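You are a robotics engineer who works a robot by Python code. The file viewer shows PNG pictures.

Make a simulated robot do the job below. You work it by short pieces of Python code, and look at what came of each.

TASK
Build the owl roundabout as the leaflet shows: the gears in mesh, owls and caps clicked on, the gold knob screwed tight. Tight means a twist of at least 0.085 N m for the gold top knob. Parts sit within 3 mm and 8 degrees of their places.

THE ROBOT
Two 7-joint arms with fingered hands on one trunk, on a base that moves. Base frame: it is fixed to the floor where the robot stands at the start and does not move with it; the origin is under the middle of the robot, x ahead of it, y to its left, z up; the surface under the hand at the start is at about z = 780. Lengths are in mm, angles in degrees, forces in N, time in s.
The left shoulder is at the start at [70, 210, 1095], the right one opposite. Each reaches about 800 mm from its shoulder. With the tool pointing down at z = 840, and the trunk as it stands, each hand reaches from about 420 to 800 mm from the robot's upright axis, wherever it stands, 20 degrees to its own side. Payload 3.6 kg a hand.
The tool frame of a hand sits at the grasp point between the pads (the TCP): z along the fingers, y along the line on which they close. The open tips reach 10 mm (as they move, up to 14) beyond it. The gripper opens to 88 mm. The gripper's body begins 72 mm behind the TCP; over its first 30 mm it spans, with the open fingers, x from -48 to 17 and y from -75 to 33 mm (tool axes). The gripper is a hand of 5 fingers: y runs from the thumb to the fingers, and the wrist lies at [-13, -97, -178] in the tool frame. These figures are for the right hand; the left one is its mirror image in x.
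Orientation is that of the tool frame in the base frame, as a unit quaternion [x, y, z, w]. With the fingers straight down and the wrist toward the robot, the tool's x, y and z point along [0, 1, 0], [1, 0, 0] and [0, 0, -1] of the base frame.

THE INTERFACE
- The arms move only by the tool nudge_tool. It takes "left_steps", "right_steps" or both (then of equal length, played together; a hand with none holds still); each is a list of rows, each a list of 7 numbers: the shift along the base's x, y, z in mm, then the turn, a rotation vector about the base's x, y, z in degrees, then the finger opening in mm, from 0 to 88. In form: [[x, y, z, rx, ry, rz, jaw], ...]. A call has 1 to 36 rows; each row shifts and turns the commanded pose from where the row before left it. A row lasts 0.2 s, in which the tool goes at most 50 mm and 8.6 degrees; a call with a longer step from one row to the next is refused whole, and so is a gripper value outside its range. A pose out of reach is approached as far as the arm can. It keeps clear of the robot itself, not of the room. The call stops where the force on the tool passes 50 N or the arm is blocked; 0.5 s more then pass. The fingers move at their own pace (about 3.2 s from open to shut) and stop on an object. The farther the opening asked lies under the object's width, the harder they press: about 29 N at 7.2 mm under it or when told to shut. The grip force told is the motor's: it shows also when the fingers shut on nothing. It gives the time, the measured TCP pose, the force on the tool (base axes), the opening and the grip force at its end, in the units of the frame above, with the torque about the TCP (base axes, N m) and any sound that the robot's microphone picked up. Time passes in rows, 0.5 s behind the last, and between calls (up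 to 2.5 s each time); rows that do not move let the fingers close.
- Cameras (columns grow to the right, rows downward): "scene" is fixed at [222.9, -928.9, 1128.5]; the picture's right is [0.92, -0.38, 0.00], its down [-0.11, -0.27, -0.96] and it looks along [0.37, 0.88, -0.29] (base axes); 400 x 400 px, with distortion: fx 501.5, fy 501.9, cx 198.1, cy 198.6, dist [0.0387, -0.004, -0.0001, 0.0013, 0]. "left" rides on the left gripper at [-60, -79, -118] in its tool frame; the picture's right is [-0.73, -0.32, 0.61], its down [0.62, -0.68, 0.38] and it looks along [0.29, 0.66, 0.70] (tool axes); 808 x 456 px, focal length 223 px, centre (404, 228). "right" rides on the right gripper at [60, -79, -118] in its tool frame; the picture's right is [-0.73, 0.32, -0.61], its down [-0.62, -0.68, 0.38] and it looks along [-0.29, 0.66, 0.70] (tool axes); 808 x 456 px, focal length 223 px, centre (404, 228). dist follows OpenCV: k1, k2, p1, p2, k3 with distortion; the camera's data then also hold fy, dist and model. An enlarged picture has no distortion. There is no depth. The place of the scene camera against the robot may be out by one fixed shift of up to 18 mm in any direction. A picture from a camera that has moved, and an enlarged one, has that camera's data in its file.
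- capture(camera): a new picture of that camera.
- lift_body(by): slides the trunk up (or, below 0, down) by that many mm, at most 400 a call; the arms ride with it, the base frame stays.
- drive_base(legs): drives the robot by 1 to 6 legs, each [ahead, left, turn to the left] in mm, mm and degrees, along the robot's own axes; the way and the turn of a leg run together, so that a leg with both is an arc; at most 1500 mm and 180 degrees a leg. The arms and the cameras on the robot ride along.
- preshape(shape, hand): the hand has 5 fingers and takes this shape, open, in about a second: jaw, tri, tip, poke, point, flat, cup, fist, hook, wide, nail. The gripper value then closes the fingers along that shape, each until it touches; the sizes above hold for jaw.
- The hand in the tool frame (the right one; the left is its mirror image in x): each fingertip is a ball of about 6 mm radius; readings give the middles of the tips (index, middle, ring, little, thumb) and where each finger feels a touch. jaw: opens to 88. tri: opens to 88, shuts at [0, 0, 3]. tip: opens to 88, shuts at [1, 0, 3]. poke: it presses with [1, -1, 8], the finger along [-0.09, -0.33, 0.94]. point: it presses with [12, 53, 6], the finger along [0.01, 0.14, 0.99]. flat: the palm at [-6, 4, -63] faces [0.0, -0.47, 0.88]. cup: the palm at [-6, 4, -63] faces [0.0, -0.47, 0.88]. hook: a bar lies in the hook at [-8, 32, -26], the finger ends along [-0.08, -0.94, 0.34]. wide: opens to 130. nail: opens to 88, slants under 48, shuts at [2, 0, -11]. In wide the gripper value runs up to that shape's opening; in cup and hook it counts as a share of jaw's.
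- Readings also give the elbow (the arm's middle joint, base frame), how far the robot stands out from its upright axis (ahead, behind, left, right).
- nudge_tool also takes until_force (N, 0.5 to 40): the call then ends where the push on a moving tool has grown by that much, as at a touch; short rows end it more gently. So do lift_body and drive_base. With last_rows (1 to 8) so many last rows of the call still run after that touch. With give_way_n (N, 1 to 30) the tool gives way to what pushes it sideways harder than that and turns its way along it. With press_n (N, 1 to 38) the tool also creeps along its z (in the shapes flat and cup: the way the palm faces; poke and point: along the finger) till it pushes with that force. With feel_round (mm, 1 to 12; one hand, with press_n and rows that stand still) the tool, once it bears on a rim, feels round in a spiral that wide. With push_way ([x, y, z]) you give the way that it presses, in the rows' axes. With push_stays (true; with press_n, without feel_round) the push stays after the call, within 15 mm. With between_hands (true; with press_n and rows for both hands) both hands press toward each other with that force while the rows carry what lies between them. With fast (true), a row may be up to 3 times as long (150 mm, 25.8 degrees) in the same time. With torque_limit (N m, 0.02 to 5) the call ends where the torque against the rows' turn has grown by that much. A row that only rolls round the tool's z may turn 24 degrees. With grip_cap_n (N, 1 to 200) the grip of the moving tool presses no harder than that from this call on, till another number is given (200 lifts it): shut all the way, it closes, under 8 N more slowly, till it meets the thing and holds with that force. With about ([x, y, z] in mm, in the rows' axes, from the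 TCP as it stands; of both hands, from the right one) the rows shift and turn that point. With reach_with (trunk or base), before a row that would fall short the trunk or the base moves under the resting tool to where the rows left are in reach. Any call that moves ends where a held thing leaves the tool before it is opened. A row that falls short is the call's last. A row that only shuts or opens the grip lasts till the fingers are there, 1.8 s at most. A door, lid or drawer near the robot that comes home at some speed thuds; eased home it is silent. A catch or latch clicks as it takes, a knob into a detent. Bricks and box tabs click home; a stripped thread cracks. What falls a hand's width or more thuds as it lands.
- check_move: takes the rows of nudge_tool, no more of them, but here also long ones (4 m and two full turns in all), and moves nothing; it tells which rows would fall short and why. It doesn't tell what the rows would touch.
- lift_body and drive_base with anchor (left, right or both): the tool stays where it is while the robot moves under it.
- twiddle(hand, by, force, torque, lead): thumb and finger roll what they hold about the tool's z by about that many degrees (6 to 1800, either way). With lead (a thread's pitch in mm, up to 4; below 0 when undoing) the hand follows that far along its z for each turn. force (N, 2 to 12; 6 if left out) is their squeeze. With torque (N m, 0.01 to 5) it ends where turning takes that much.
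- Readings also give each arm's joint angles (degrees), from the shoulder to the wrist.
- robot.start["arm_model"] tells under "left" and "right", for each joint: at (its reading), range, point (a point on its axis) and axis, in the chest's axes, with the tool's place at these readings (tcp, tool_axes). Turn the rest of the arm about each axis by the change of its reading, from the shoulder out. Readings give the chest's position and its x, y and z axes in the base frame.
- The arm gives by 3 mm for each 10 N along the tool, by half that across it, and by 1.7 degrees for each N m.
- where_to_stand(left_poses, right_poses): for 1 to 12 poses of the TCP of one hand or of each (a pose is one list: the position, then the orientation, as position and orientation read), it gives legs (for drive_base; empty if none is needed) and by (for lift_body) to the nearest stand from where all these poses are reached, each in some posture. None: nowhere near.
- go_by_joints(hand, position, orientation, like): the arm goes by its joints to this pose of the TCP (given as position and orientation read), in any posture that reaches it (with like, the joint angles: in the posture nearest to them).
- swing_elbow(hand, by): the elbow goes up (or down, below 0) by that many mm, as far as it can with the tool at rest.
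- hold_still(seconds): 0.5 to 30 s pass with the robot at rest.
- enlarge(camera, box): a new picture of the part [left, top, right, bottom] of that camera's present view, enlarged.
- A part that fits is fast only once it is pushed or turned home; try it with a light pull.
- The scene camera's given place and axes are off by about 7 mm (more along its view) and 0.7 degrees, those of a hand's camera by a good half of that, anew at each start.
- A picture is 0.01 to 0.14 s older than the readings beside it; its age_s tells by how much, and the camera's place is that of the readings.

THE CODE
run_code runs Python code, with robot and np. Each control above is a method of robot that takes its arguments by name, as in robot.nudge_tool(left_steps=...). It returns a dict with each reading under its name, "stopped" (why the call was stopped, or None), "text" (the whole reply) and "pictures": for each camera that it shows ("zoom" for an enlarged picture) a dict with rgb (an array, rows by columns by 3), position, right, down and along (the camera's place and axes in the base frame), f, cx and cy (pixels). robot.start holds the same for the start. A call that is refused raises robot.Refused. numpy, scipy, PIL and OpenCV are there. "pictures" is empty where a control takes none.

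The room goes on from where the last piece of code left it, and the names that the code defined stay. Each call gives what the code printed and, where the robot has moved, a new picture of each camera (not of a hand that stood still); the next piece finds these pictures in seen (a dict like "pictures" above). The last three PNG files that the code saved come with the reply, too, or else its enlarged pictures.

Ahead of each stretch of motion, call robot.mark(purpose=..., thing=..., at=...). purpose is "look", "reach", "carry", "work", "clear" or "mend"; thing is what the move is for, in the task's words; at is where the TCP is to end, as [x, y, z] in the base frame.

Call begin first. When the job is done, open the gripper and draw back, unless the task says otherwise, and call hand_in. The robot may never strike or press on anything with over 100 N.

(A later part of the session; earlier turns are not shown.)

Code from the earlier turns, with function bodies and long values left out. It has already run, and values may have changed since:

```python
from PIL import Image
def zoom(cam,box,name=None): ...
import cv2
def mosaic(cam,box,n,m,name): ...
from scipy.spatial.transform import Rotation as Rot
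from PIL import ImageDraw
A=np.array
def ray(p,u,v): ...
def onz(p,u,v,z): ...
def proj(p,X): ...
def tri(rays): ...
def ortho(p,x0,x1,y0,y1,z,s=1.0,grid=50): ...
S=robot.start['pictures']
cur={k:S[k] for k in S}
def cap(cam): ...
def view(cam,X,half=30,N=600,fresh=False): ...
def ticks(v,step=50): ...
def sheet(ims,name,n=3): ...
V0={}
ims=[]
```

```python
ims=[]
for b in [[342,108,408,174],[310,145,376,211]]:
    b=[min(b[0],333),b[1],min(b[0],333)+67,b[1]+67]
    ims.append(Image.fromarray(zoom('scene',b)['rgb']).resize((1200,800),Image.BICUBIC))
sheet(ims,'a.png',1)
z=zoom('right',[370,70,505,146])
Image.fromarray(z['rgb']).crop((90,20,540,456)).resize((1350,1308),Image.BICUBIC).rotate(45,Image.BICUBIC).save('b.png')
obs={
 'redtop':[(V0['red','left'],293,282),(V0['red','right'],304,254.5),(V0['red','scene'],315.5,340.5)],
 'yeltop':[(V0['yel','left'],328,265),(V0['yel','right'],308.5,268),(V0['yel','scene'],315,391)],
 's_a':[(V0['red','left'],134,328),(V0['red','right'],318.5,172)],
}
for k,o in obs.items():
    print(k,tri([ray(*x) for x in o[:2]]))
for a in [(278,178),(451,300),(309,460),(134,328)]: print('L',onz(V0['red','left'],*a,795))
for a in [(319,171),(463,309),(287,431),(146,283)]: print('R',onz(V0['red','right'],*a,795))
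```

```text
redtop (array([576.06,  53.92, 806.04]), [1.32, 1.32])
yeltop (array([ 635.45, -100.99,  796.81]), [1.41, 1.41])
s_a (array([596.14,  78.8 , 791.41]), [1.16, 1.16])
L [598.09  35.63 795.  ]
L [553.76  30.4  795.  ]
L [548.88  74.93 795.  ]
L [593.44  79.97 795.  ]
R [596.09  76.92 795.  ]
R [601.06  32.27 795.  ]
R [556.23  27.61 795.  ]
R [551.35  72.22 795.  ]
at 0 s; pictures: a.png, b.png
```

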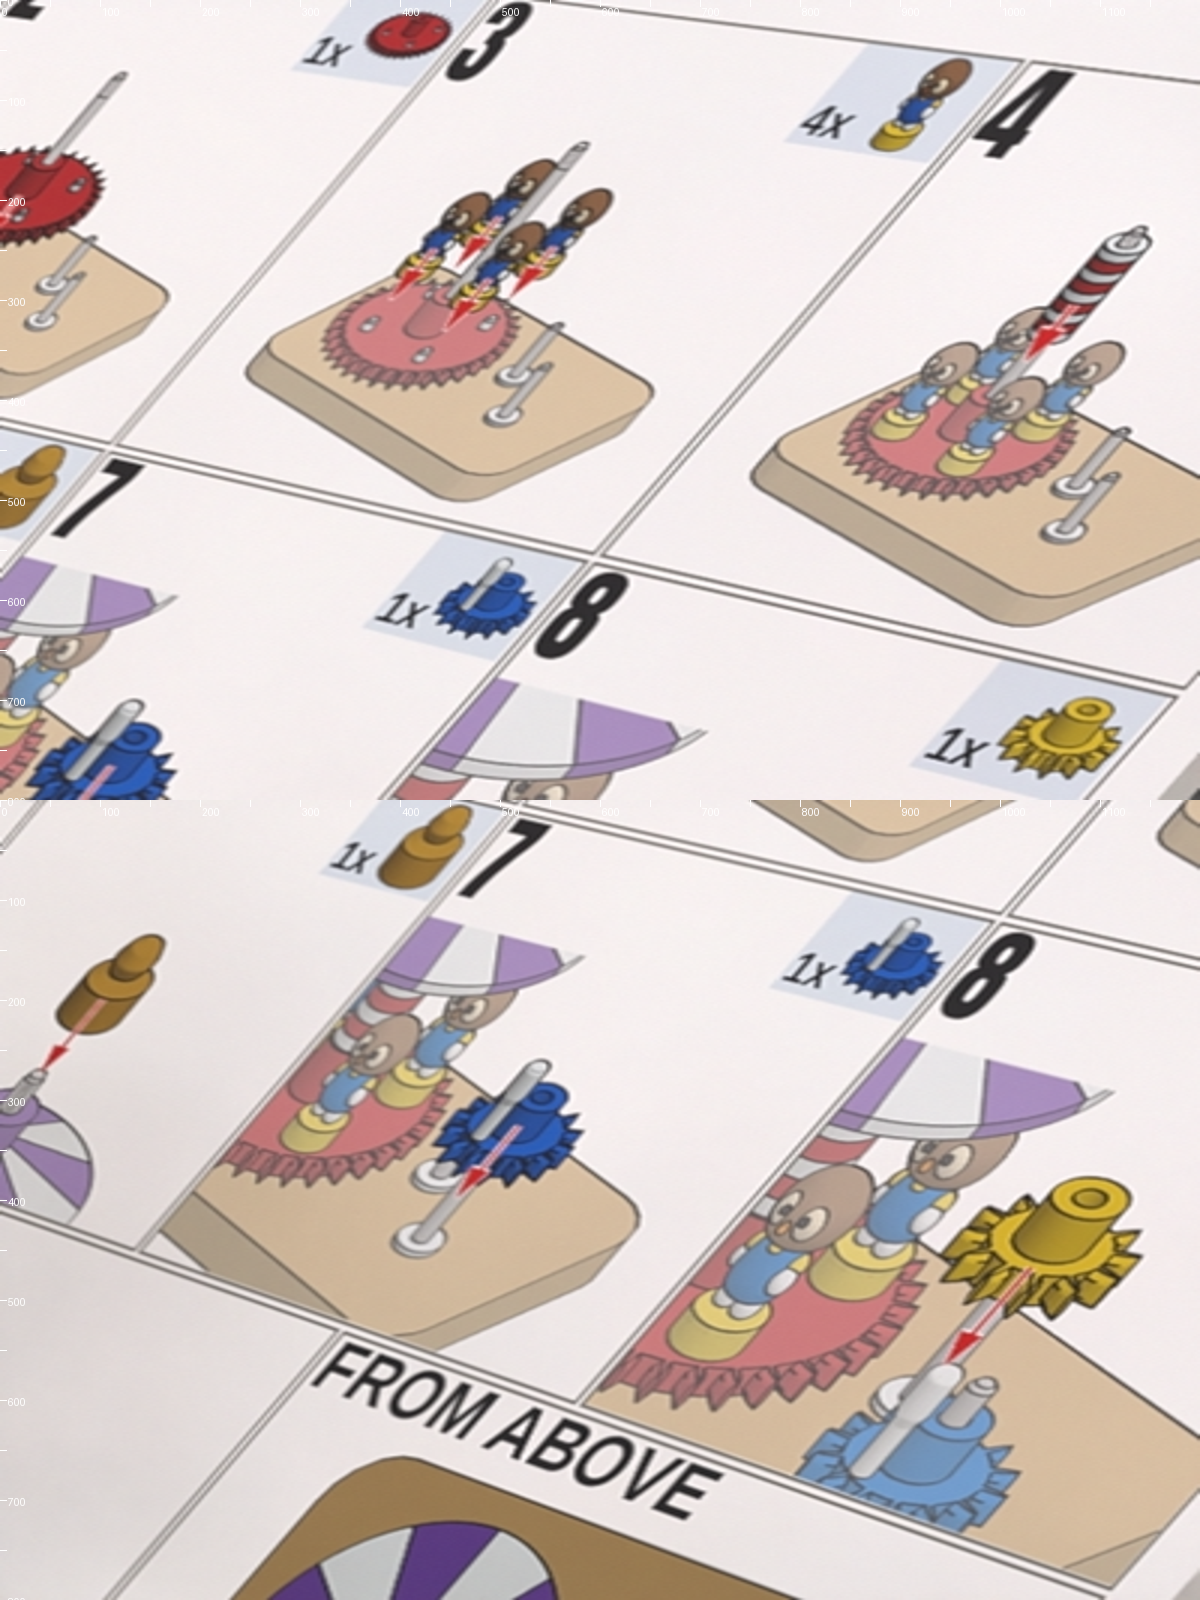

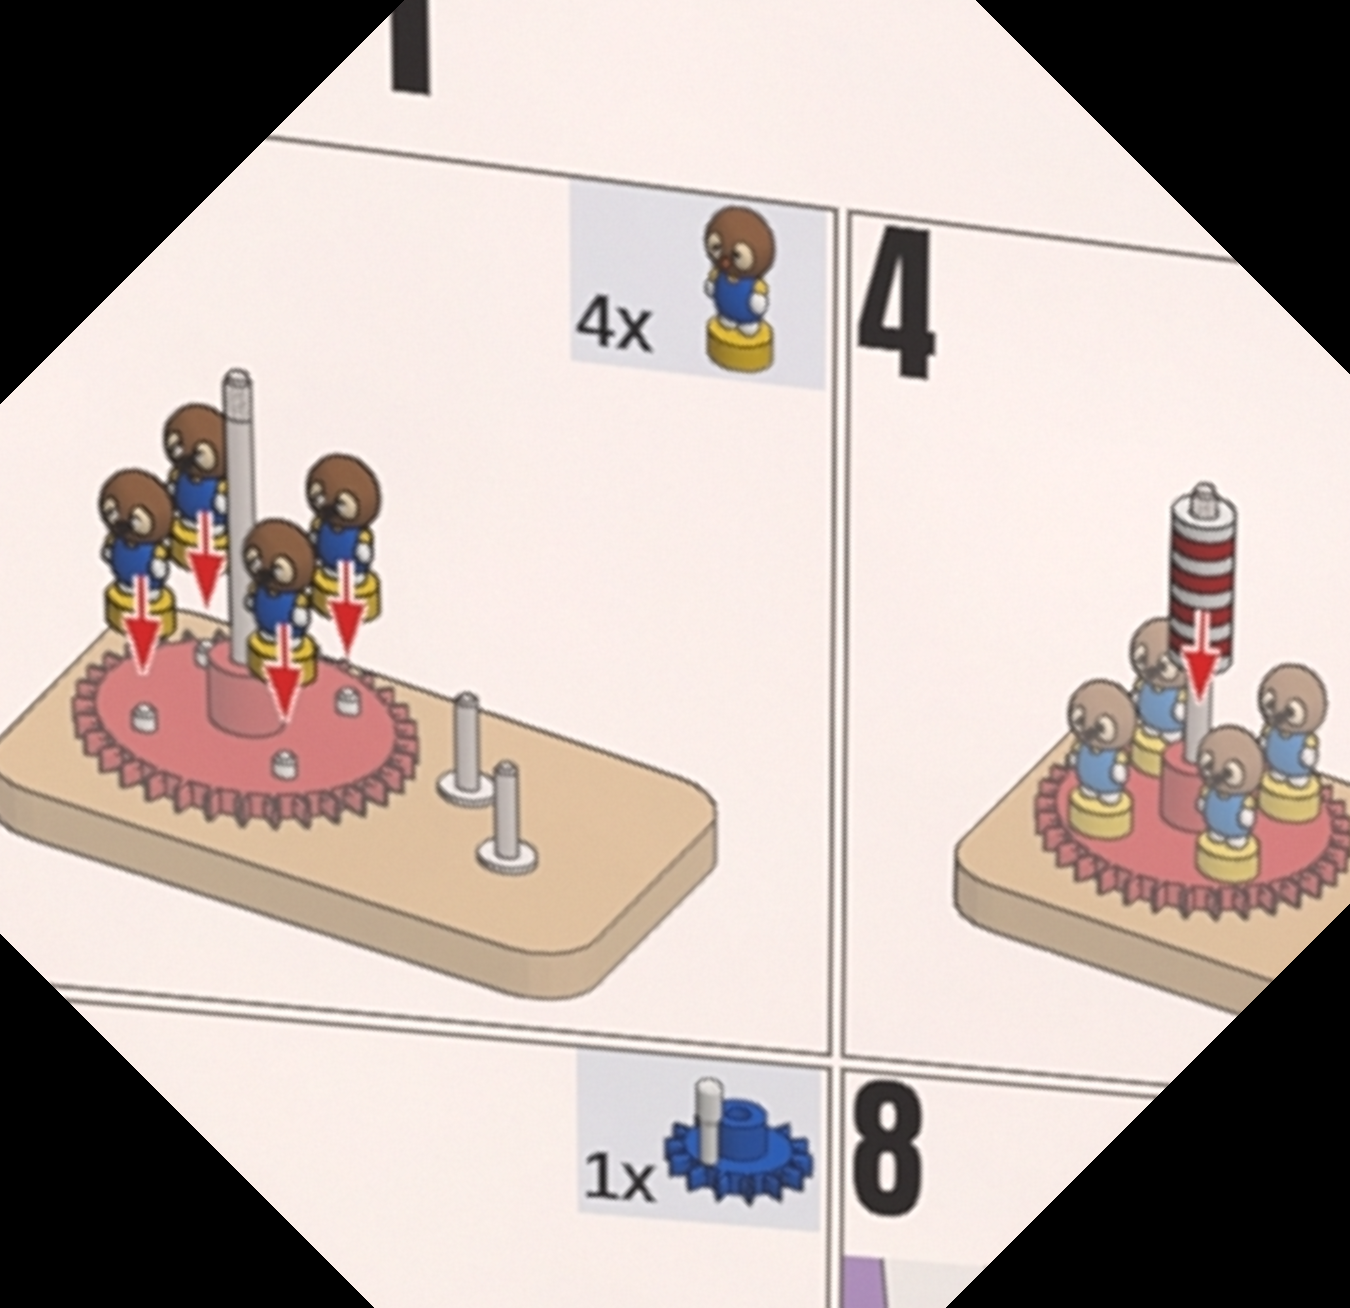

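```python
from scipy.optimize import least_squares
from scipy.ndimage import map_coordinates, gaussian_filter
def basis(n):
    n=A(n,float)/np.linalg.norm(n); a=np.cross([0,1,0],n); a/=np.linalg.norm(a); return a,np.cross(n,a),n
def circ(C,r,n=(0,0,1),th=None):
    a,b,_=basis(n)
    if th is None: th=np.linspace(0,2*np.pi,90)
    return A(C,float)+r*(np.cos(th)[:,None]*a+np.sin(th)[:,None]*b)
def smooth(v):
    if 'sm' not in v: v['sm']=gaussian_filter(v['rgb'].astype(np.float32),(1.2,1.2,0))
    return v['sm']
def edges(v,uv,nrm,w):
    im=smooth(v); s=np.arange(-w-1,w+1.01,0.25)
    P=uv[:,None,:]+s[None,:,None]*nrm[:,None,:]
    pr=np.stack([map_coordinates(im[...,k],[P[...,1],P[...,0]],order=1,mode='nearest') for k in range(3)],-1)
    g=np.linalg.norm(pr[:,8:]-pr[:,:-8],axis=-1); s=s[4:-4]
    k=g.argmax(1); ok=(k>0)&(k<len(s)-1)&(g.max(1)>4)
    return uv+s[k][:,None]*nrm,g.max(1),ok
def backp(v,uv,C,n):
    d=(uv[:,0:1]-v['cx'])/v['f']*v['right']+(uv[:,1:2]-v['cy'])/v['f']*v['down']+v['along']
    return v['position']+d*(((A(C)-v['position'])@A(n))/(d@A(n)))[:,None]
def fitcirc(v,C,r,n=(0,0,1),w=(8,4,2.5),arc=None):
    """fit circle in plane through C; arc=(a0,a1) deg relative to direction toward the camera"""
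    a,b,n=basis(n); C=A(C,float)
    tc=v['position']-C; t0=np.arctan2(tc@b,tc@a)
    th=t0+np.radians(np.linspace(*(arc or(-180,178)),120))
    for ww in w:
        uv=proj(v,circ(C,r,n,th)); t=proj(v,circ(C,r,n,th+1e-3))-uv; t/=np.linalg.norm(t,axis=1)[:,None]
        e,g,ok=edges(v,uv,np.stack([t[:,1],-t[:,0]],1),ww); e=e[ok]
        nr=np.stack([t[:,1],-t[:,0]],1)[ok]
        fun=lambda x:((proj(v,circ(C+x[0]*a+x[1]*b,r+x[2],n,th[ok]))-e)*nr).sum(1)
        s=least_squares(fun,[0,0,0.],loss='cauchy',f_scale=0.7)
        C=C+s.x[0]*a+s.x[1]*b; r+=s.x[2]
    v.setdefault('ov',[]).append(circ(C,r,n))
    return C,r,float((np.abs(s.fun)<1).sum()/120)
def show(v,extra=()):
    im=Image.fromarray(v['rgb']); d=ImageDraw.Draw(im)
    for L in list(v.get('ov',[]))+list(extra):
        uv=proj(v,np.atleast_2d(L))
        if len(uv)==1:
            x,y=uv[0]; d.line([(x-5,y),(x+5,y)],fill='cyan'); d.line([(x,y-5),(x,y+5)],fill='cyan')
        else:
            for x,y in uv: d.point((round(x),round(y)),fill='cyan'); d.point((round(x)+1,round(y)),fill='cyan')
    return im
OBS=[]  # (station,cam,name,dir in nominal cam coords, angular radius or None)
ST={}
def camR(p):
    U,_,Vt=np.linalg.svd(np.stack([p['right'],p['down'],p['along']],1)); return U@Vt
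for c in cur: ST[0,c]=(A(cur[c]['position'],float),camR(cur[c]))
def addobs0(v,name,u,w_,rpx,z,arc=None):
    C=onz(v,u,w_,z); D=np.linalg.norm(C-v['position']); r=None;q=None
    if rpx:
        C,r,q=fitcirc(v,C,rpx*D/v['f'],arc=arc); D=np.linalg.norm(C-v['position'])
    o,R=ST[0,v['cam']]
    OBS.append((0,v['cam'],name,R.T@(C-o)/D,r/D if r else None)); print(name,v['cam'],C,r and round(r,2),q)
L,R_,Sc='left','right','scene'
for v in V0.values(): v['ov']=[]
for a in [(V0['red',L],'redtop',293,282,56,807),(V0['red',R_],'redtop',304,254.5,56,807),(V0['red',Sc],'redtop',315.5,340.5,55,788),
 (V0['red',L],'reddisc',293,328,218,787),(V0['red',R_],'reddisc',304,312,219,787),
 (V0['yel',L],'yeltop',328,265,91,799),(V0['yel',R_],'yeltop',308.5,268,92,799),(V0['yel',Sc],'yeltop',315,391,91,781),
 (V0['slv',R_],'slvtop',307,212,69,833),(V0['slv',Sc],'slvtop',296,260,67,822),
 (V0['can',L],'cantop',270,256,55,812),(V0['can',Sc],'cantop',300,224,54,788),
 (V0['ax',L],'wA',303,236,64,796),(V0['ax',Sc],'wA',404,378,66,772),
 (V0['ax',L],'wB',244,480,67,796),(V0['ax',Sc],'wB',212,438,68,772),
 (V0['ax',L],'tA',303,106,0,826),(V0['ax',Sc],'tA',402,158,0,802),
 (V0['ax',L],'tB',241,358,0,826),(V0['ax',Sc],'tB',209,212,0,802),
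 (V0['knob',L],'knobrim',275,327,150,792),(V0['knob',Sc],'knobrim',315,320,151,768),
 (V0['red',L],'s1',278,178,0,794),(V0['red',L],'s2',451,300,0,794),(V0['red',L],'s3',309,460,0,794),(V0['red',L],'s4',134,328,0,794),
 (V0['red',R_],'s1',463,309,0,794),(V0['red',R_],'s2',287,431,0,794),(V0['red',R_],'s3',146,283,0,794),(V0['red',R_],'s4',319,171,0,794),
 (V0['red',Sc],'s1',469,420,0,775),(V0['red',Sc],'s2',263.5,456,0,775),(V0['red',Sc],'s3',166.5,393,0,775)]:
    addobs0(*a)
for a in [(V0['c1',L],'c1bot',298,387,95,779),(V0['c1',R_],'c1bot',317,373,95,779),(V0['c1',Sc],'c1bot',346,368,95,758),
 (V0['c2',R_],'c2bot',316,369,95,779),(V0['c2',Sc],'c2bot',300,487,94,768),
 (V0['o1',L],'o1bot',271,452,83,779),(V0['o1',R_],'o1bot',290,436,83,779),(V0['o2',L],'o2bot',300,481,83,779),(V0['o2',R_],'o2bot',299,426,83,779),(V0['o3',R_],'o3bot',312,415,83,779)]:
    addobs0(*a,arc=(-85,85))
ks=[('red',L),('red',R_),('red',Sc),('yel',L),('yel',R_),('yel',Sc),('slv',R_),('slv',Sc),('can',L),('can',Sc),('ax',L),('ax',Sc),('knob',L),('knob',Sc),('c1',L),('c1',Sc),('o1',L),('o2',R_)]
sheet([show(V0[k]).crop((100,130,500,530)) for k in ks],'a.png',5)
```

```text
redtop left [574.36  54.52 807.  ] 10.99 0.9833333333333333
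redtop right [577.03  53.66 807.  ] 11.07 0.9666666666666667
redtop scene [576.25  46.41 788.  ] 10.84 0.9166666666666666
reddisc left [574.4   54.53 787.  ] 44.29 0.8583333333333333
reddisc right [576.93  53.52 787.  ] 44.59 0.8333333333333334
yeltop left [632.82 -98.87 799.  ] 9.01 0.9583333333333334
yeltop right [ 635.86 -101.25  799.  ] 9.1 0.9666666666666667
yeltop scene [ 637.45 -102.5   781.  ] 9.04 0.6583333333333333
slvtop right [ 485.4  -496.05  833.  ] 10.1 0.9916666666666667
slvtop scene [ 482.25 -506.65  822.  ] 9.88 0.9166666666666666
cantop left [783.42 355.57 812.  ] 10.9 0.85
cantop scene [787.73 346.74 788.  ] 10.81 0.8583333333333333
wA left [618.23 386.79 796.  ] 9.06 0.7833333333333333
wA scene [622.56 388.54 772.  ] 8.95 0.5916666666666667
wB left [584.51 364.2  796.  ] 9.42 0.4583333333333333
wB scene [589.29 366.22 772.  ] 8.96 0.625
tA left [618.57 387.06 826.  ] None None
tA scene [622.67 389.94 802.  ] None None
tB left [585.24 364.64 826.  ] None None
tB scene [589.2  367.45 802.  ] None None
knobrim left [517.3  231.28 792.  ] 12.52 0.9666666666666667
knobrim scene [520.47 227.59 768.  ] 12.35 0.375
s1 left [598.51  35.24 794.  ] None None
s2 left [554.07  29.99 794.  ] None None
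s3 left [549.18  74.64 794.  ] None None
s4 left [593.84  79.68 794.  ] None None
s1 right [601.5   32.79 794.  ] None None
s2 right [556.55  28.12 794.  ] None None
s3 right [551.66  72.84 794.  ] None None
s4 right [596.52  77.56 794.  ] None None
s1 scene [601.26  25.66 775.  ] None None
s2 scene [555.76  19.14 775.  ] None None
s3 scene [550.07  61.76 775.  ] None None
c1bot left [780.87 125.59 779.  ] 8.1 0.8333333333333334
c1bot right [783.98 123.88 779.  ] 7.93 0.9833333333333333
c1bot scene [788.41 126.93 758.  ] 7.99 0.7416666666666667
c2bot right [ 563.83 -542.25  779.  ] 7.97 0.9833333333333333
c2bot scene [ 565.   -541.89  768.  ] 8.01 0.9583333333333334
o1bot left [715.2   94.35 779.  ] 10.01 1.0
o1bot right [718.37  92.89 779.  ] 10.04 0.9916666666666667
o2bot left [ 712.27 -110.12  779.  ] 10.01 1.0
o2bot right [ 715.72 -112.79  779.  ] 10.09 1.0
o3bot right [ 514.24 -437.17  779.  ] 10.07 0.875
at 0 s; pictures: a.png
```

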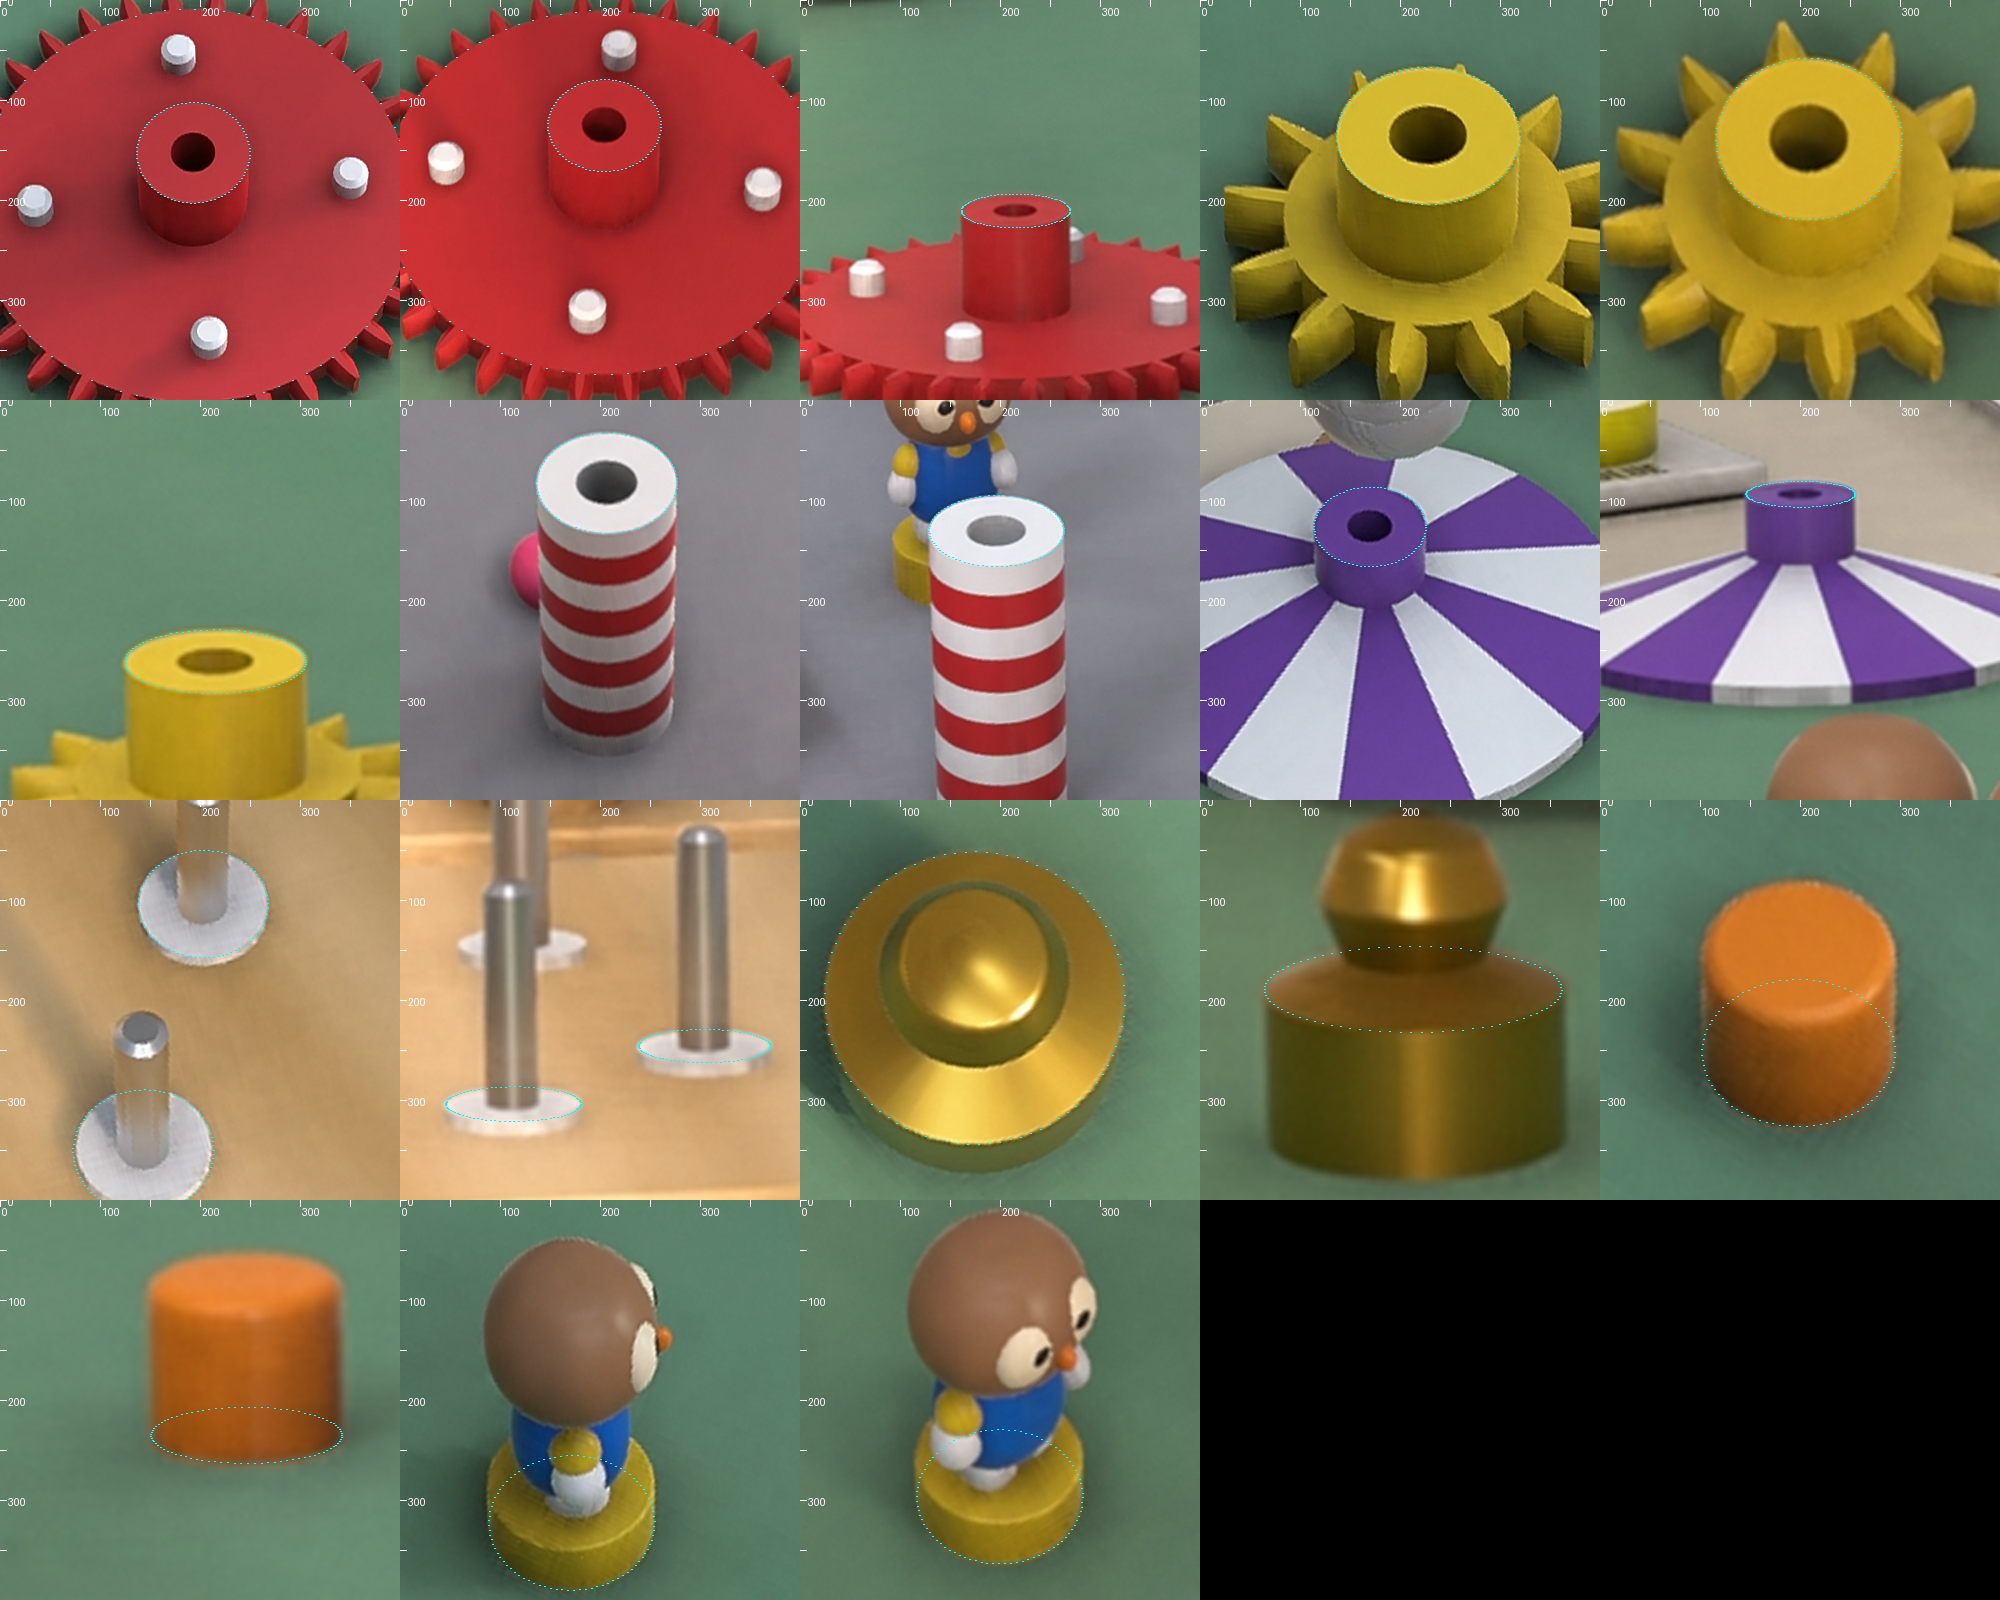

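```python
OBS=[o for o in OBS if not(o[2]=='wB' and o[1]=='left')]
addobs0(V0['pole',Sc],'wP',327,532,32,770)
addobs0(V0['pole',Sc],'tP',321,104,0,894)
addobs0(V0['o4',Sc],'o4bot',314.5,450,54,752,arc=(-85,85))
addobs0(V0['o4',Sc],'blutop',461.5,248,46,770)
addobs0(V0['slv',Sc],'slvbot',301,535,65,768,arc=(-85,85))
addobs0(V0['knob',Sc],'knobbot',318,468,149,756,arc=(-85,85))
RAD=dict(redtop=11,yeltop=9,slvtop=10,slvbot=10,cantop=11,wA=9,wB=9,wP=9,knobrim=12.5,knobbot=12.5,c1bot=8,c2bot=8,o1bot=10,o2bot=10,o3bot=10,o4bot=10,blutop=9)
CAL={c:np.zeros(6) for c in cur}; LM={}; SN={}
def rv(x): return Rot.from_rotvec(np.radians(x)).as_matrix()
def constraints(P,zt):
    r=[(zt-779)/3]
    for n in P:
        if n.endswith('bot'): r.append((P[n][2]-zt)/0.25)
    for a,b in [('redtop','reddisc'),('wA','tA'),('wB','tB'),('wP','tP'),('slvtop','slvbot'),('knobrim','knobbot')]:
        r+=list((P[a][:2]-P[b][:2])/0.1)
    r+=[(P['wA'][2]-P['wB'][2])/0.05,(P['wA'][2]-P['wP'][2])/0.05,(P['tA'][2]-P['tB'][2])/0.1,(P['blutop'][2]-P['yeltop'][2])/0.2]
    for s in['s1','s2','s3','s4']:
        r+=[(np.linalg.norm((P[s]-P['redtop'])[:2])-32)/0.1,(P[s][2]-P['s1'][2])/0.05]
    r+=[(np.linalg.norm((P['wA']-P['wP'])[:2])-67)/1.0]
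    return r
EXTRA=[]
def BA(verbose=True):
    global ZT
    names=sorted({o[2] for o in OBS}); sts=sorted({(o[0],o[1]) for o in OBS if o[1]!='scene'})
    for o in OBS:
        if o[2] not in LM:
            p,R=ST[o[0],o[1]]; d=R@o[3]; LM[o[2]]=p+d*((785 if o[2]!='tP' else 894)-p[2])/d[2]
    cams=['left','right','scene']
    x0=np.concatenate([CAL[c] for c in cams]+[SN.get(s,np.zeros(6)) for s in sts]+[LM[n] for n in names]+[[779.]])
    def unp(x):
        return {c:x[6*i:6*i+6] for i,c in enumerate(cams)},{s:x[18+6*i:24+6*i] for i,s in enumerate(sts)},{n:x[18+6*len(sts)+3*i:][:3] for i,n in enumerate(names)},x[-1]
    def fun(x,rep=False):
        cal,sn,P,zt=unp(x); r=[]; ps={}
        for k in {(o[0],o[1]) for o in OBS}:
            p,R=ST[k]; e=cal[k[1]]+sn.get(k,0); ps[k]=(p+R@e[:3],R@rv(e[3:]))
        for st,c,n,d,ar in OBS:
            p,R=ps[st,c]; q=R.T@(P[n]-p); D=np.linalg.norm(q)
            sg=0.06+D*(0.00012 if c=='scene' else 0.0002)
            e=(q-d*D); r+=list(e/sg)
            if rep and np.linalg.norm(e)>2*sg: print('  res',st,c,n,e)
            if ar and n in RAD: r.append((ar*D-RAD[n])/0.1)
        for c in cams: r+=list(cal[c]/(A([3,3,3,.3,.3,.3]) if c!='scene' else A([11,11,12,.6,.6,.6])))
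        for s in sts: r+=list(sn[s]/A([.3,.3,.3,.07,.07,.07]))
        r+=constraints(P,zt)
        for f in EXTRA: r+=list(f(cal,P,zt))
        return A(r)
    s=least_squares(fun,x0,loss='soft_l1',f_scale=2,max_nfev=40)
    cal,sn,P,ZT=unp(s.x); CAL.update(cal); SN.update(sn); LM.update(P)
    sd=unp(np.sqrt(np.diag(np.linalg.pinv(s.jac.T@s.jac))))
    fun(s.x,True); print('cost',round(s.cost,1),'n',len(OBS),'zt',round(ZT,2),round(sd[3],2))
    for c in cams: print(c,cal[c],'+-',sd[0][c])
    if verbose:
        for n in names: print(n,P[n],sd[2][n])
BA()
```

```text
wP scene [616.79 458.55 770.  ] 9.0 0.6583333333333333
tP scene [612.98 451.24 894.  ] None None
o4bot scene [779.55 617.3  752.  ] 9.82 0.9916666666666667
blutop scene [837.6  695.39 770.  ] 8.76 0.775
slvbot scene [ 486.31 -501.59  768.  ] 10.02 1.0
knobbot scene [519.97 225.54 756.  ] 12.79 0.725
  res 0 right redtop [0.38 0.16 0.5 ]
  res 0 scene redtop [-0.7  -1.31 -0.  ]
  res 0 right slvtop [-2.09  2.74 -1.97]
  res 0 scene slvtop [ 0.13 12.2  -3.44]
  res 0 left cantop [-0.16  0.54 -0.  ]
  res 0 scene cantop [ 3.27  0.21 -0.07]
  res 0 left wA [-4.87  0.12  0.43]
  res 0 scene wA [-0.12 -4.04 -0.19]
  res 0 scene wB [2.18 0.22 0.25]
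  res 0 left tA [-0.92  0.36 -0.05]
  res 0 scene tA [0.78 0.96 0.13]
  res 0 left tB [ 1.94 -0.26 -0.18]
  res 0 scene tB [-0.35  1.86  0.07]
  res 0 left knobrim [ 7.01 -0.16 -3.88]
  res 0 scene knobrim [-5.85 -0.56 -0.8 ]
  res 0 left s1 [-0.19  0.34  0.23]
  res 0 left s2 [-0.42  0.14  0.44]
  res 0 left s3 [-0.02 -0.33  0.01]
  res 0 right s1 [0.02 0.41 0.13]
  res 0 right s2 [0.25 0.08 0.3 ]
  res 0 scene s1 [-1.   -0.26 -0.01]
  res 0 scene s2 [-1.03 -1.07 -0.01]
  res 0 scene s3 [-1.25 -1.97 -0.03]
  res 0 scene c1bot [ 0.32 -1.42 -0.03]
  res 0 right c2bot [ 0.45 -0.23  0.07]
  res 0 scene c2bot [-0.25  0.16  0.02]
  res 0 left o1bot [ 0.2  -0.7  -0.26]
  res 0 right o1bot [-1.84 -3.05 -3.24]
  res 0 left o2bot [ 0.58 -1.46 -1.41]
  res 0 right o2bot [-1.59 -1.86 -0.99]
  res 0 scene wP [-0.93  2.35  0.02]
  res 0 scene tP [-2.24  0.54 -0.19]
  res 0 scene o4bot [0.03 4.19 0.3 ]
  res 0 scene slvbot [ 0.57  0.47 -0.24]
  res 0 scene knobbot [ 4.53 -0.15  0.6 ]
cost 2869.3 n 48 zt 779.12 2.31
left [ 7.47  4.24 -0.3   0.38 -0.34 -0.61] +- [4.03 3.17 2.47 0.25 0.25 0.24]
right [-6.64 10.97  2.65  0.91  1.22 -0.18] +- [3.29 4.04 2.33 0.26 0.29 0.2 ]
scene [ 0.6  -7.66 -4.41 -0.05  0.04 -0.6 ] +- [5.24 3.88 4.71 0.2  0.26 0.33]
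blutop [812.91 629.6  790.35] [ 6.04 13.06  2.42]
c1bot [787.51 120.92 769.37] [3.62 4.41 2.8 ]
c2bot [ 565.43 -546.46  779.25] [4.2  4.47 2.32]
cantop [798.43 360.67 790.76] [4.41 4.69 3.54]
knobbot [511.23 168.34 779.03] [4.65 9.18 2.33]
knobrim [513.87 220.99 776.13] [4.92 5.89 3.18]
o1bot [716.55  89.73 775.8 ] [3.88 4.29 3.32]
o2bot [ 714.77 -116.92  777.24] [3.74 4.37 2.71]
o3bot [ 514.76 -440.07  779.46] [3.92 4.21 2.34]
o4bot [732.3  484.52 785.87] [19.07 52.29 12.22]
reddisc [577.49  47.47 775.7 ] [3.41 4.04 2.54]
redtop [577.54  47.47 795.25] [3.4  4.04 2.52]
s1 [602.87  27.63 781.09] [3.41 4.07 2.53]
s2 [557.62  22.28 781.09] [3.39 4.02 2.53]
s3 [552.25  67.2  781.06] [3.4  4.02 2.53]
s4 [597.57  72.65 781.11] [3.42 4.06 2.53]
slvbot [ 484.8  -511.65  781.96] [4.24 5.05 3.04]
slvtop [ 484.19 -511.59  817.08] [4.18 5.05 4.39]
tA [624.65 392.18 805.65] [3.93 4.62 3.48]
tB [588.72 365.3  805.71] [3.82 4.58 3.48]
tP [603.72 429.01 902.6 ] [ 5.03 10.59  3.71]
wA [624.64 392.9  780.16] [3.93 4.69 3.6 ]
wB [588.64 352.97 780.17] [3.82 6.69 3.6 ]
wP [608.01 429.   780.18] [ 4.91 10.59  3.6 ]
yeltop [ 637.26 -107.54  790.39] [3.48 4.14 2.41]
at 0 s; pictures: none, as the robot has not moved
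```

```python
def GN(fun,x0,it=12,c=2.5,plain=4,eps=1e-4):
    x=A(x0,float).copy()
    for k in range(it):
        r=fun(x); J=np.stack([(fun(x+eps*e)-r)/eps for e in np.eye(len(x))],1)
        w=np.ones_like(r) if k<plain else 1/(1+(r/c)**2)
        H=J.T@(J*w[:,None])+1e-9*np.eye(len(x)); dx=-np.linalg.solve(H,J.T@(w*r)); x+=dx
        if k>=plain and np.abs(dx).max()<5e-3: break
    return x,fun(x),np.linalg.inv(H)
def BA(verbose=True):
    global ZT
    names=sorted({o[2] for o in OBS}); sts=sorted({(o[0],o[1]) for o in OBS if o[1]!='scene'})
    for o in OBS:
        if o[2] not in LM:
            p,R=ST[o[0],o[1]]; d=R@o[3]; LM[o[2]]=p+d*((785 if o[2]!='tP' else 894)-p[2])/d[2]
    cams=['left','right','scene']; keys=sorted({(o[0],o[1]) for o in OBS})
    x0=np.concatenate([CAL[c] for c in cams]+[SN.get(s,np.zeros(6)) for s in sts]+[LM[n] for n in names]+[[779.]])
    ik=A([keys.index((o[0],o[1])) for o in OBS]); il=A([names.index(o[2]) for o in OBS]); dd=A([o[3] for o in OBS])
    ks=A([0.00012 if o[1]=='scene' else 0.0002 for o in OBS]); hr=A([bool(o[4]) and o[2] in RAD for o in OBS])
    ar=A([o[4] or 0 for o in OBS]); rr=A([RAD.get(o[2],0) for o in OBS])
    p0=A([ST[k][0] for k in keys]); R0=A([ST[k][1] for k in keys]); n0=18+6*len(sts)
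    def unp(x):
        return {c:x[6*i:6*i+6] for i,c in enumerate(cams)},{s:x[18+6*i:24+6*i] for i,s in enumerate(sts)},dict(zip(names,x[n0:-1].reshape(-1,3))),x[-1]
    def fun(x):
        cal,sn,P,zt=unp(x)
        e=A([cal[k[1]]+sn.get(k,0) for k in keys]); p=p0+np.einsum('nij,nj->ni',R0,e[:,:3]); R=R0@rv(e[:,3:])
        q=np.einsum('nji,nj->ni',R[ik],x[n0:-1].reshape(-1,3)[il]-p[ik]); D=np.linalg.norm(q,axis=1)
        r=[((q-dd*D[:,None])/(0.06+D*ks)[:,None]).ravel(),((ar*D-rr)/0.1)[hr]]
        for c in cams: r.append(cal[c]/(A([3,3,3,.3,.3,.3]) if c!='scene' else A([11,11,12,.6,.6,.6])))
        r.append((x[18:n0].reshape(-1,6)/A([.3,.3,.3,.07,.07,.07])).ravel())
        r.append(constraints(P,zt))
        for f in EXTRA: r.append(f(cal,P,zt))
        return np.concatenate(r)
    x,r,Cv=GN(fun,x0)
    cal,sn,P,ZT=unp(x); CAL.update(cal); SN.update(sn); LM.update(P)
    sd=unp(np.sqrt(np.diag(Cv)))
    for o,e in zip(OBS,r[:3*len(OBS)].reshape(-1,3)):
        if np.linalg.norm(e)>3: print('  res',o[:3],e)
    print('chi2',round(r@r,1),'n',len(OBS),'zt',round(ZT,2),round(sd[3],2))
    for c in cams: print(c,cal[c],'+-',sd[0][c])
    if verbose:
        for n in names: print(n,P[n],sd[2][n])
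CAL={c:np.zeros(6) for c in cur}; LM={}; SN={}
BA()
```

```text
chi2 52.7 n 48 zt 779.21 1.8
left [-1.69 -0.85 -0.16  0.11 -0.01 -0.04] +- [2.13 2.22 2.03 0.16 0.14 0.16]
right [-1.38  2.12  0.91  0.28 -0.03  0.16] +- [2.11 2.18 1.98 0.14 0.14 0.15]
scene [ 2.84 -7.84 -2.71  0.62 -0.26  0.86] +- [3.83 2.08 2.75 0.05 0.19 0.08]
blutop [834.64 694.44 798.94] [3.56 4.5  1.8 ]
c1bot [784.07 125.36 779.31] [2.37 2.51 1.81]
c2bot [ 563.54 -537.84  779.23] [2.82 2.46 1.81]
cantop [789.85 357.69 808.98] [2.66 2.62 1.84]
knobbot [519.34 231.68 779.18] [2.37 2.24 1.8 ]
knobrim [519.38 231.67 791.81] [2.36 2.24 1.81]
o1bot [718.2   94.01 779.24] [2.32 2.41 1.81]
o2bot [ 715.28 -111.58  779.18] [2.32 2.4  1.81]
o3bot [ 514.3  -433.9   779.21] [2.61 2.36 1.81]
o4bot [778.38 621.98 779.19] [3.27 3.83 1.81]
reddisc [576.68  54.1  787.12] [2.24 2.24 1.8 ]
redtop [576.67  54.09 807.05] [2.24 2.24 1.78]
s1 [601.66  34.1  792.96] [2.24 2.26 1.78]
s2 [556.64  29.12 792.97] [2.23 2.22 1.79]
s3 [551.69  74.04 792.97] [2.24 2.22 1.79]
s4 [596.73  79.01 792.96] [2.26 2.25 1.78]
slvbot [ 486.04 -495.72  779.18] [2.72 2.42 1.8 ]
slvtop [ 486.05 -495.72  829.11] [2.71 2.42 1.79]
tA [619.71 386.54 828.91] [2.61 2.44 1.81]
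tB [586.52 364.28 828.9 ] [2.56 2.39 1.81]
tP [613.09 453.18 920.33] [2.74 2.56 1.81]
wA [619.68 386.52 798.73] [2.61 2.44 1.82]
wB [586.52 364.28 798.73] [2.56 2.39 1.82]
wP [613.09 453.18 798.73] [2.74 2.56 1.82]
yeltop [ 635.49 -100.29  798.96] [2.27 2.3  1.79]
at 0 s; pictures: none, as the robot has not moved
```

```python
robot.mark(purpose='reach',thing='red gear and first owl',at=[577,54,800])
r=robot.preshape(shape='tri',hand='right')
r=robot.preshape(shape='tri',hand='left')
print(r['text'])
last=r
for c in cur: cap(c)
a=view('scene',[500,-225,1075],110,N=700); b=view('scene',[495,254,1100],110,N=700)
sheet([a,b],'a.png')
```

```text
clock: 1.8
left_position: [507.0, 254.0, 1084.1]
left_orientation: [0.707, 0.707, -0.001, -0.001]
left_force: [0.0, -0.2, 0.4]
left_wrist_torque: [-0.03, 0.01, -0.03]
left_finger_gap: 86.1
left_grip_force: 0.2
left_shape: tri
left_fingertips: [[-7.7, 48.2, 1.8], [7.2, 49.7, 2.0], [20.6, -7.0, -42.5], [30.7, -7.5, -47.3], [0.4, -49.9, 0.4]]
left_joint angles: [-20.8, 130.7, 34.1, 112.0, 100.1, -55.3, 49.4]
left_elbow: [165.9, 433.8, 1287.0]
right_position: [512.1, -225.6, 1056.0]
right_orientation: [0.707, 0.707, 0.0, 0.0]
right_force: [0.4, -0.3, -0.3]
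right_wrist_torque: [0.02, 0.0, 0.03]
right_finger_gap: 86.5
right_grip_force: 0.1
right_shape: tri
right_fingertips: [[7.2, 49.6, 2.4], [-7.1, 50.2, 2.3], [-21.3, -5.9, -46.8], [-30.7, -7.0, -51.6], [-0.4, -49.8, 0.5]]
right_joint angles: [113.8, 59.7, -91.8, 114.9, -101.7, 80.9, -123.8]
right_elbow: [236.5, -462.8, 1167.0]
trunk travel left (down, up): [-631.0, 309.0]
robot x, y, heading: [-1.0, 0.8, -0.2]
stands out: [575.0, 267.0, 511.0, 526.0]
chest position: [3.1, -0.0, 1095.5]
chest axes: [[1.0, 0.0, -0.0024], [0.0, 1.0, 0.0], [0.0024, 0.0, 1.0]]
at 2 s; pictures: scene, a.png
```

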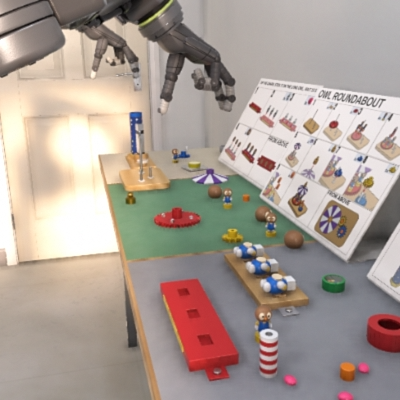

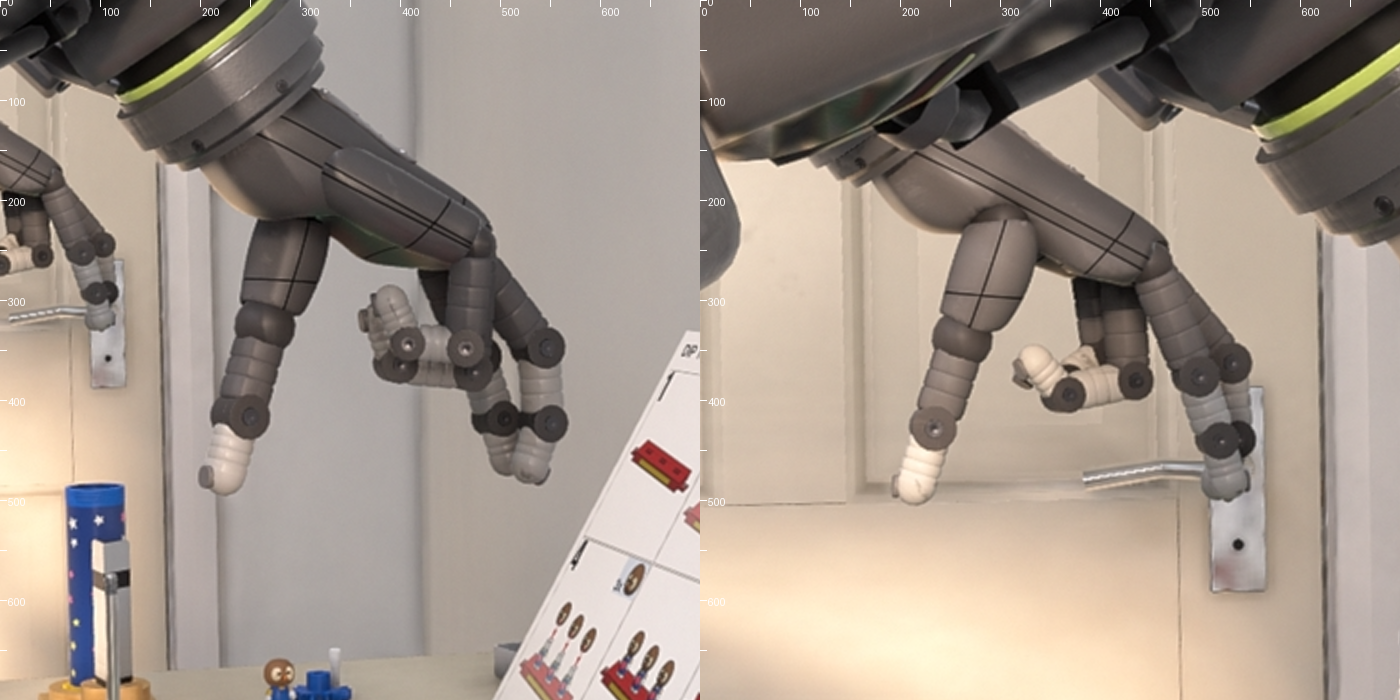

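```python
def corr(p,cam):
    q=dict(p); R=camR(p); e=CAL[cam]; Rn=R@rv(e[3:])
    q.update(position=A(p['position'],float)+R@e[:3],right=Rn[:,0],down=Rn[:,1],along=Rn[:,2],nom=(A(p['position'],float),R),Rc=Rn,cam=cam)
    return q
def view(cam,X,half=30,N=600,up=(0,0,1.)):
    p=corr(cur[cam],cam)
    X=A(X,float); o=p['position']; a=X-o; D=np.linalg.norm(a); a/=D
    r=np.cross(a,up); r/=np.linalg.norm(r); dn=np.cross(a,r)
    uv=proj(p,A([X+r*i*half+dn*j*half for i in(-1,1) for j in(-1,1)]))
    H,W=p['rgb'].shape[:2]
    lo=uv.min(0); hi=uv.max(0); c=(lo+hi)/2
    w=min(W,max((hi[0]-lo[0])*.85,(hi[1]-lo[1])*W/H*(1 if cam=='scene' else .85),W/6)); h=w*H/W
    l=float(np.clip(c[0]-w/2,0,W-w)); t=float(np.clip(c[1]-h/2,0,H-h))
    z=corr(zoom(cam,[l,t,l+w,t+h]),cam)
    f=N/2*D/half
    v=dict(position=z['position'],right=r,down=dn,along=a,f=f,cx=(N-1)/2,cy=(N-1)/2,cam=cam,src=z,ov=[])
    U,V=np.meshgrid(np.arange(N),np.arange(N))
    P=v['position']+(U-v['cx'])[...,None]/f*r+(V-v['cy'])[...,None]/f*dn+a
    m=(proj(z,P)-0.5).astype(np.float32)
    v['rgb']=cv2.remap(z['rgb'],m[...,0],m[...,1],cv2.INTER_CUBIC)
    return v
def pose(h,r=None):
    r=r or last
    return A(r[h+'_position'],float),Rot.from_quat(r[h+'_orientation']).as_matrix()
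def tips(h):
    p,R=pose(h); return A(last[h+'_fingertips'])@R.T+p
def ball(v,C,r):
    return circ(C,r,A(C)-v['position'])
ims=[]
for h in['right','left']:
    T=tips(h)
    for cam,k in [(h,4),(h,0),('scene',4),('scene',0)]:
        v=view(cam,T[k],20,N=450); ims.append(show(v,[ball(v,T[i],6) for i in(0,1,4)]))
sheet(ims,'a.png',4)
# arm model
AM=robot.start['arm_model']
def FK(h,q):
    m=AM[h]; R=np.eye(3); t=np.zeros(3); pts=[]; axs=[]
    for i in range(7):
        p=A(m['point'][i]); ax=A(m['axis'][i]); pts.append(R@p+t); axs.append(R@ax)
        Ri=cv2.Rodrigues(ax*np.radians(q[i]-m['at'][i]))[0]
        t=t+R@(p-Ri@p); R=R@Ri
    return R@A(m['tcp'])+t,R@A(m['tool_axes']).T,A(pts),A(axs)
def IK(h,p,R,base=(0,0,0),cz=1095.5,q0=None):
    Rb=rv([0,0,base[2]]); pc=Rb.T@(A(p)-A([base[0],base[1],cz]))-A([3,0,-3.5]); Rc=Rb.T@R
    rg=A(AM[h]['range']); mid=rg.mean(1); hw=(rg[:,1]-rg[:,0])/2
    q0=A(last[h+'_joint angles'] if q0 is None else q0,float); q0=np.clip(q0,rg[:,0]+.5,rg[:,1]-.5)
    def f(q):
        a,b,pts,_=FK(h,q)
        return np.r_[a-pc,3*np.degrees(cv2.Rodrigues(b@Rc.T)[0].ravel()),1.0*((q-mid)/hw)**6]
    s=least_squares(f,q0,bounds=(rg[:,0],rg[:,1]),max_nfev=80)
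    return s.x.round(0),round(float(np.linalg.norm(s.fun[:6])),1)
R0=A([[0,1,0],[1,0,0],[0,0,-1.]]).T
def ori(h,yaw,lean=0,pitch=0):
    """yaw about z; lean: hand body leans to its little-finger side; pitch: fingers point forward"""
    s=1 if h=='right' else -1
    return rv([0,0,yaw])@rv([s*lean,0,0])@rv([0,-pitch,0])@R0
print(-ori('right',0,30)[:,2])
for h in['left','right']: print(FK(h,last[h+'_joint angles'])[0])
for cz in(1095,1200):
    print(cz)
    print('R red',IK('right',[577,54,800],ori('right',15,25),cz=cz))
    print('L red',IK('left',[577,54,800],ori('left',-15,25),cz=cz))
    for y in(-40,-9,20):
        print(y,'L o1',IK('left',[718,94,822],ori('left',y),cz=cz),'R o2',IK('right',[715,-112,822],ori('right',y),cz=cz))
```

```text
[-0.   -0.5   0.87]
[503.09 254.77  -7.47]
[ 506.58 -225.31  -36.02]
1095
R red (array([  83.,   21., -105.,   84., -122.,   33., -104.]), 0.0)
L red (array([-66., 147.,  36., 105.,  25., -10., 125.]), 57.5)
-40 L o1 (array([-66., 147.,  39.,  88.,  91.,  -7.,  23.]), 115.3) R o2 (array([  87.,    0., -114.,   34., -109.,   67.,  -95.]), 0.0)
-9 L o1 (array([-66., 147.,  41.,  92.,  54., -19.,  83.]), 116.4) R o2 (array([  81.,   15.,  -91.,   52., -125.,   58., -123.]), 0.0)
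20 L o1 (array([-66., 147.,  43.,  94.,  56., -32., 104.]), 130.1) R o2 (array([  86.,   18., -103.,   49.,  -93.,   41., -164.]), 0.0)
1200
R red (array([  66.,   17.,  -98.,   71., -130.,   28., -112.]), 0.0)
L red (array([-66., 147.,  27., 108., 164.,  12., -16.]), 132.6)
-40 L o1 (array([-66., 147.,  30.,  93., 164.,   4., -50.]), 175.0) R o2 (array([  70.,   -9.,  -92.,   11., -134.,   56., -101.]), 10.0)
-9 L o1 (array([-66., 147.,  27.,  94., 164.,  11., -27.]), 179.3) R o2 (array([  73.,    6., -100.,   33., -122.,   43., -124.]), 0.0)
20 L o1 (array([-66., 147.,  34.,  97.,  44., -26., 119.]), 185.7) R o2 (array([  74.,   10., -104.,   33.,  -90.,   30., -172.]), 3.5)
at 2 s; pictures: a.png
```

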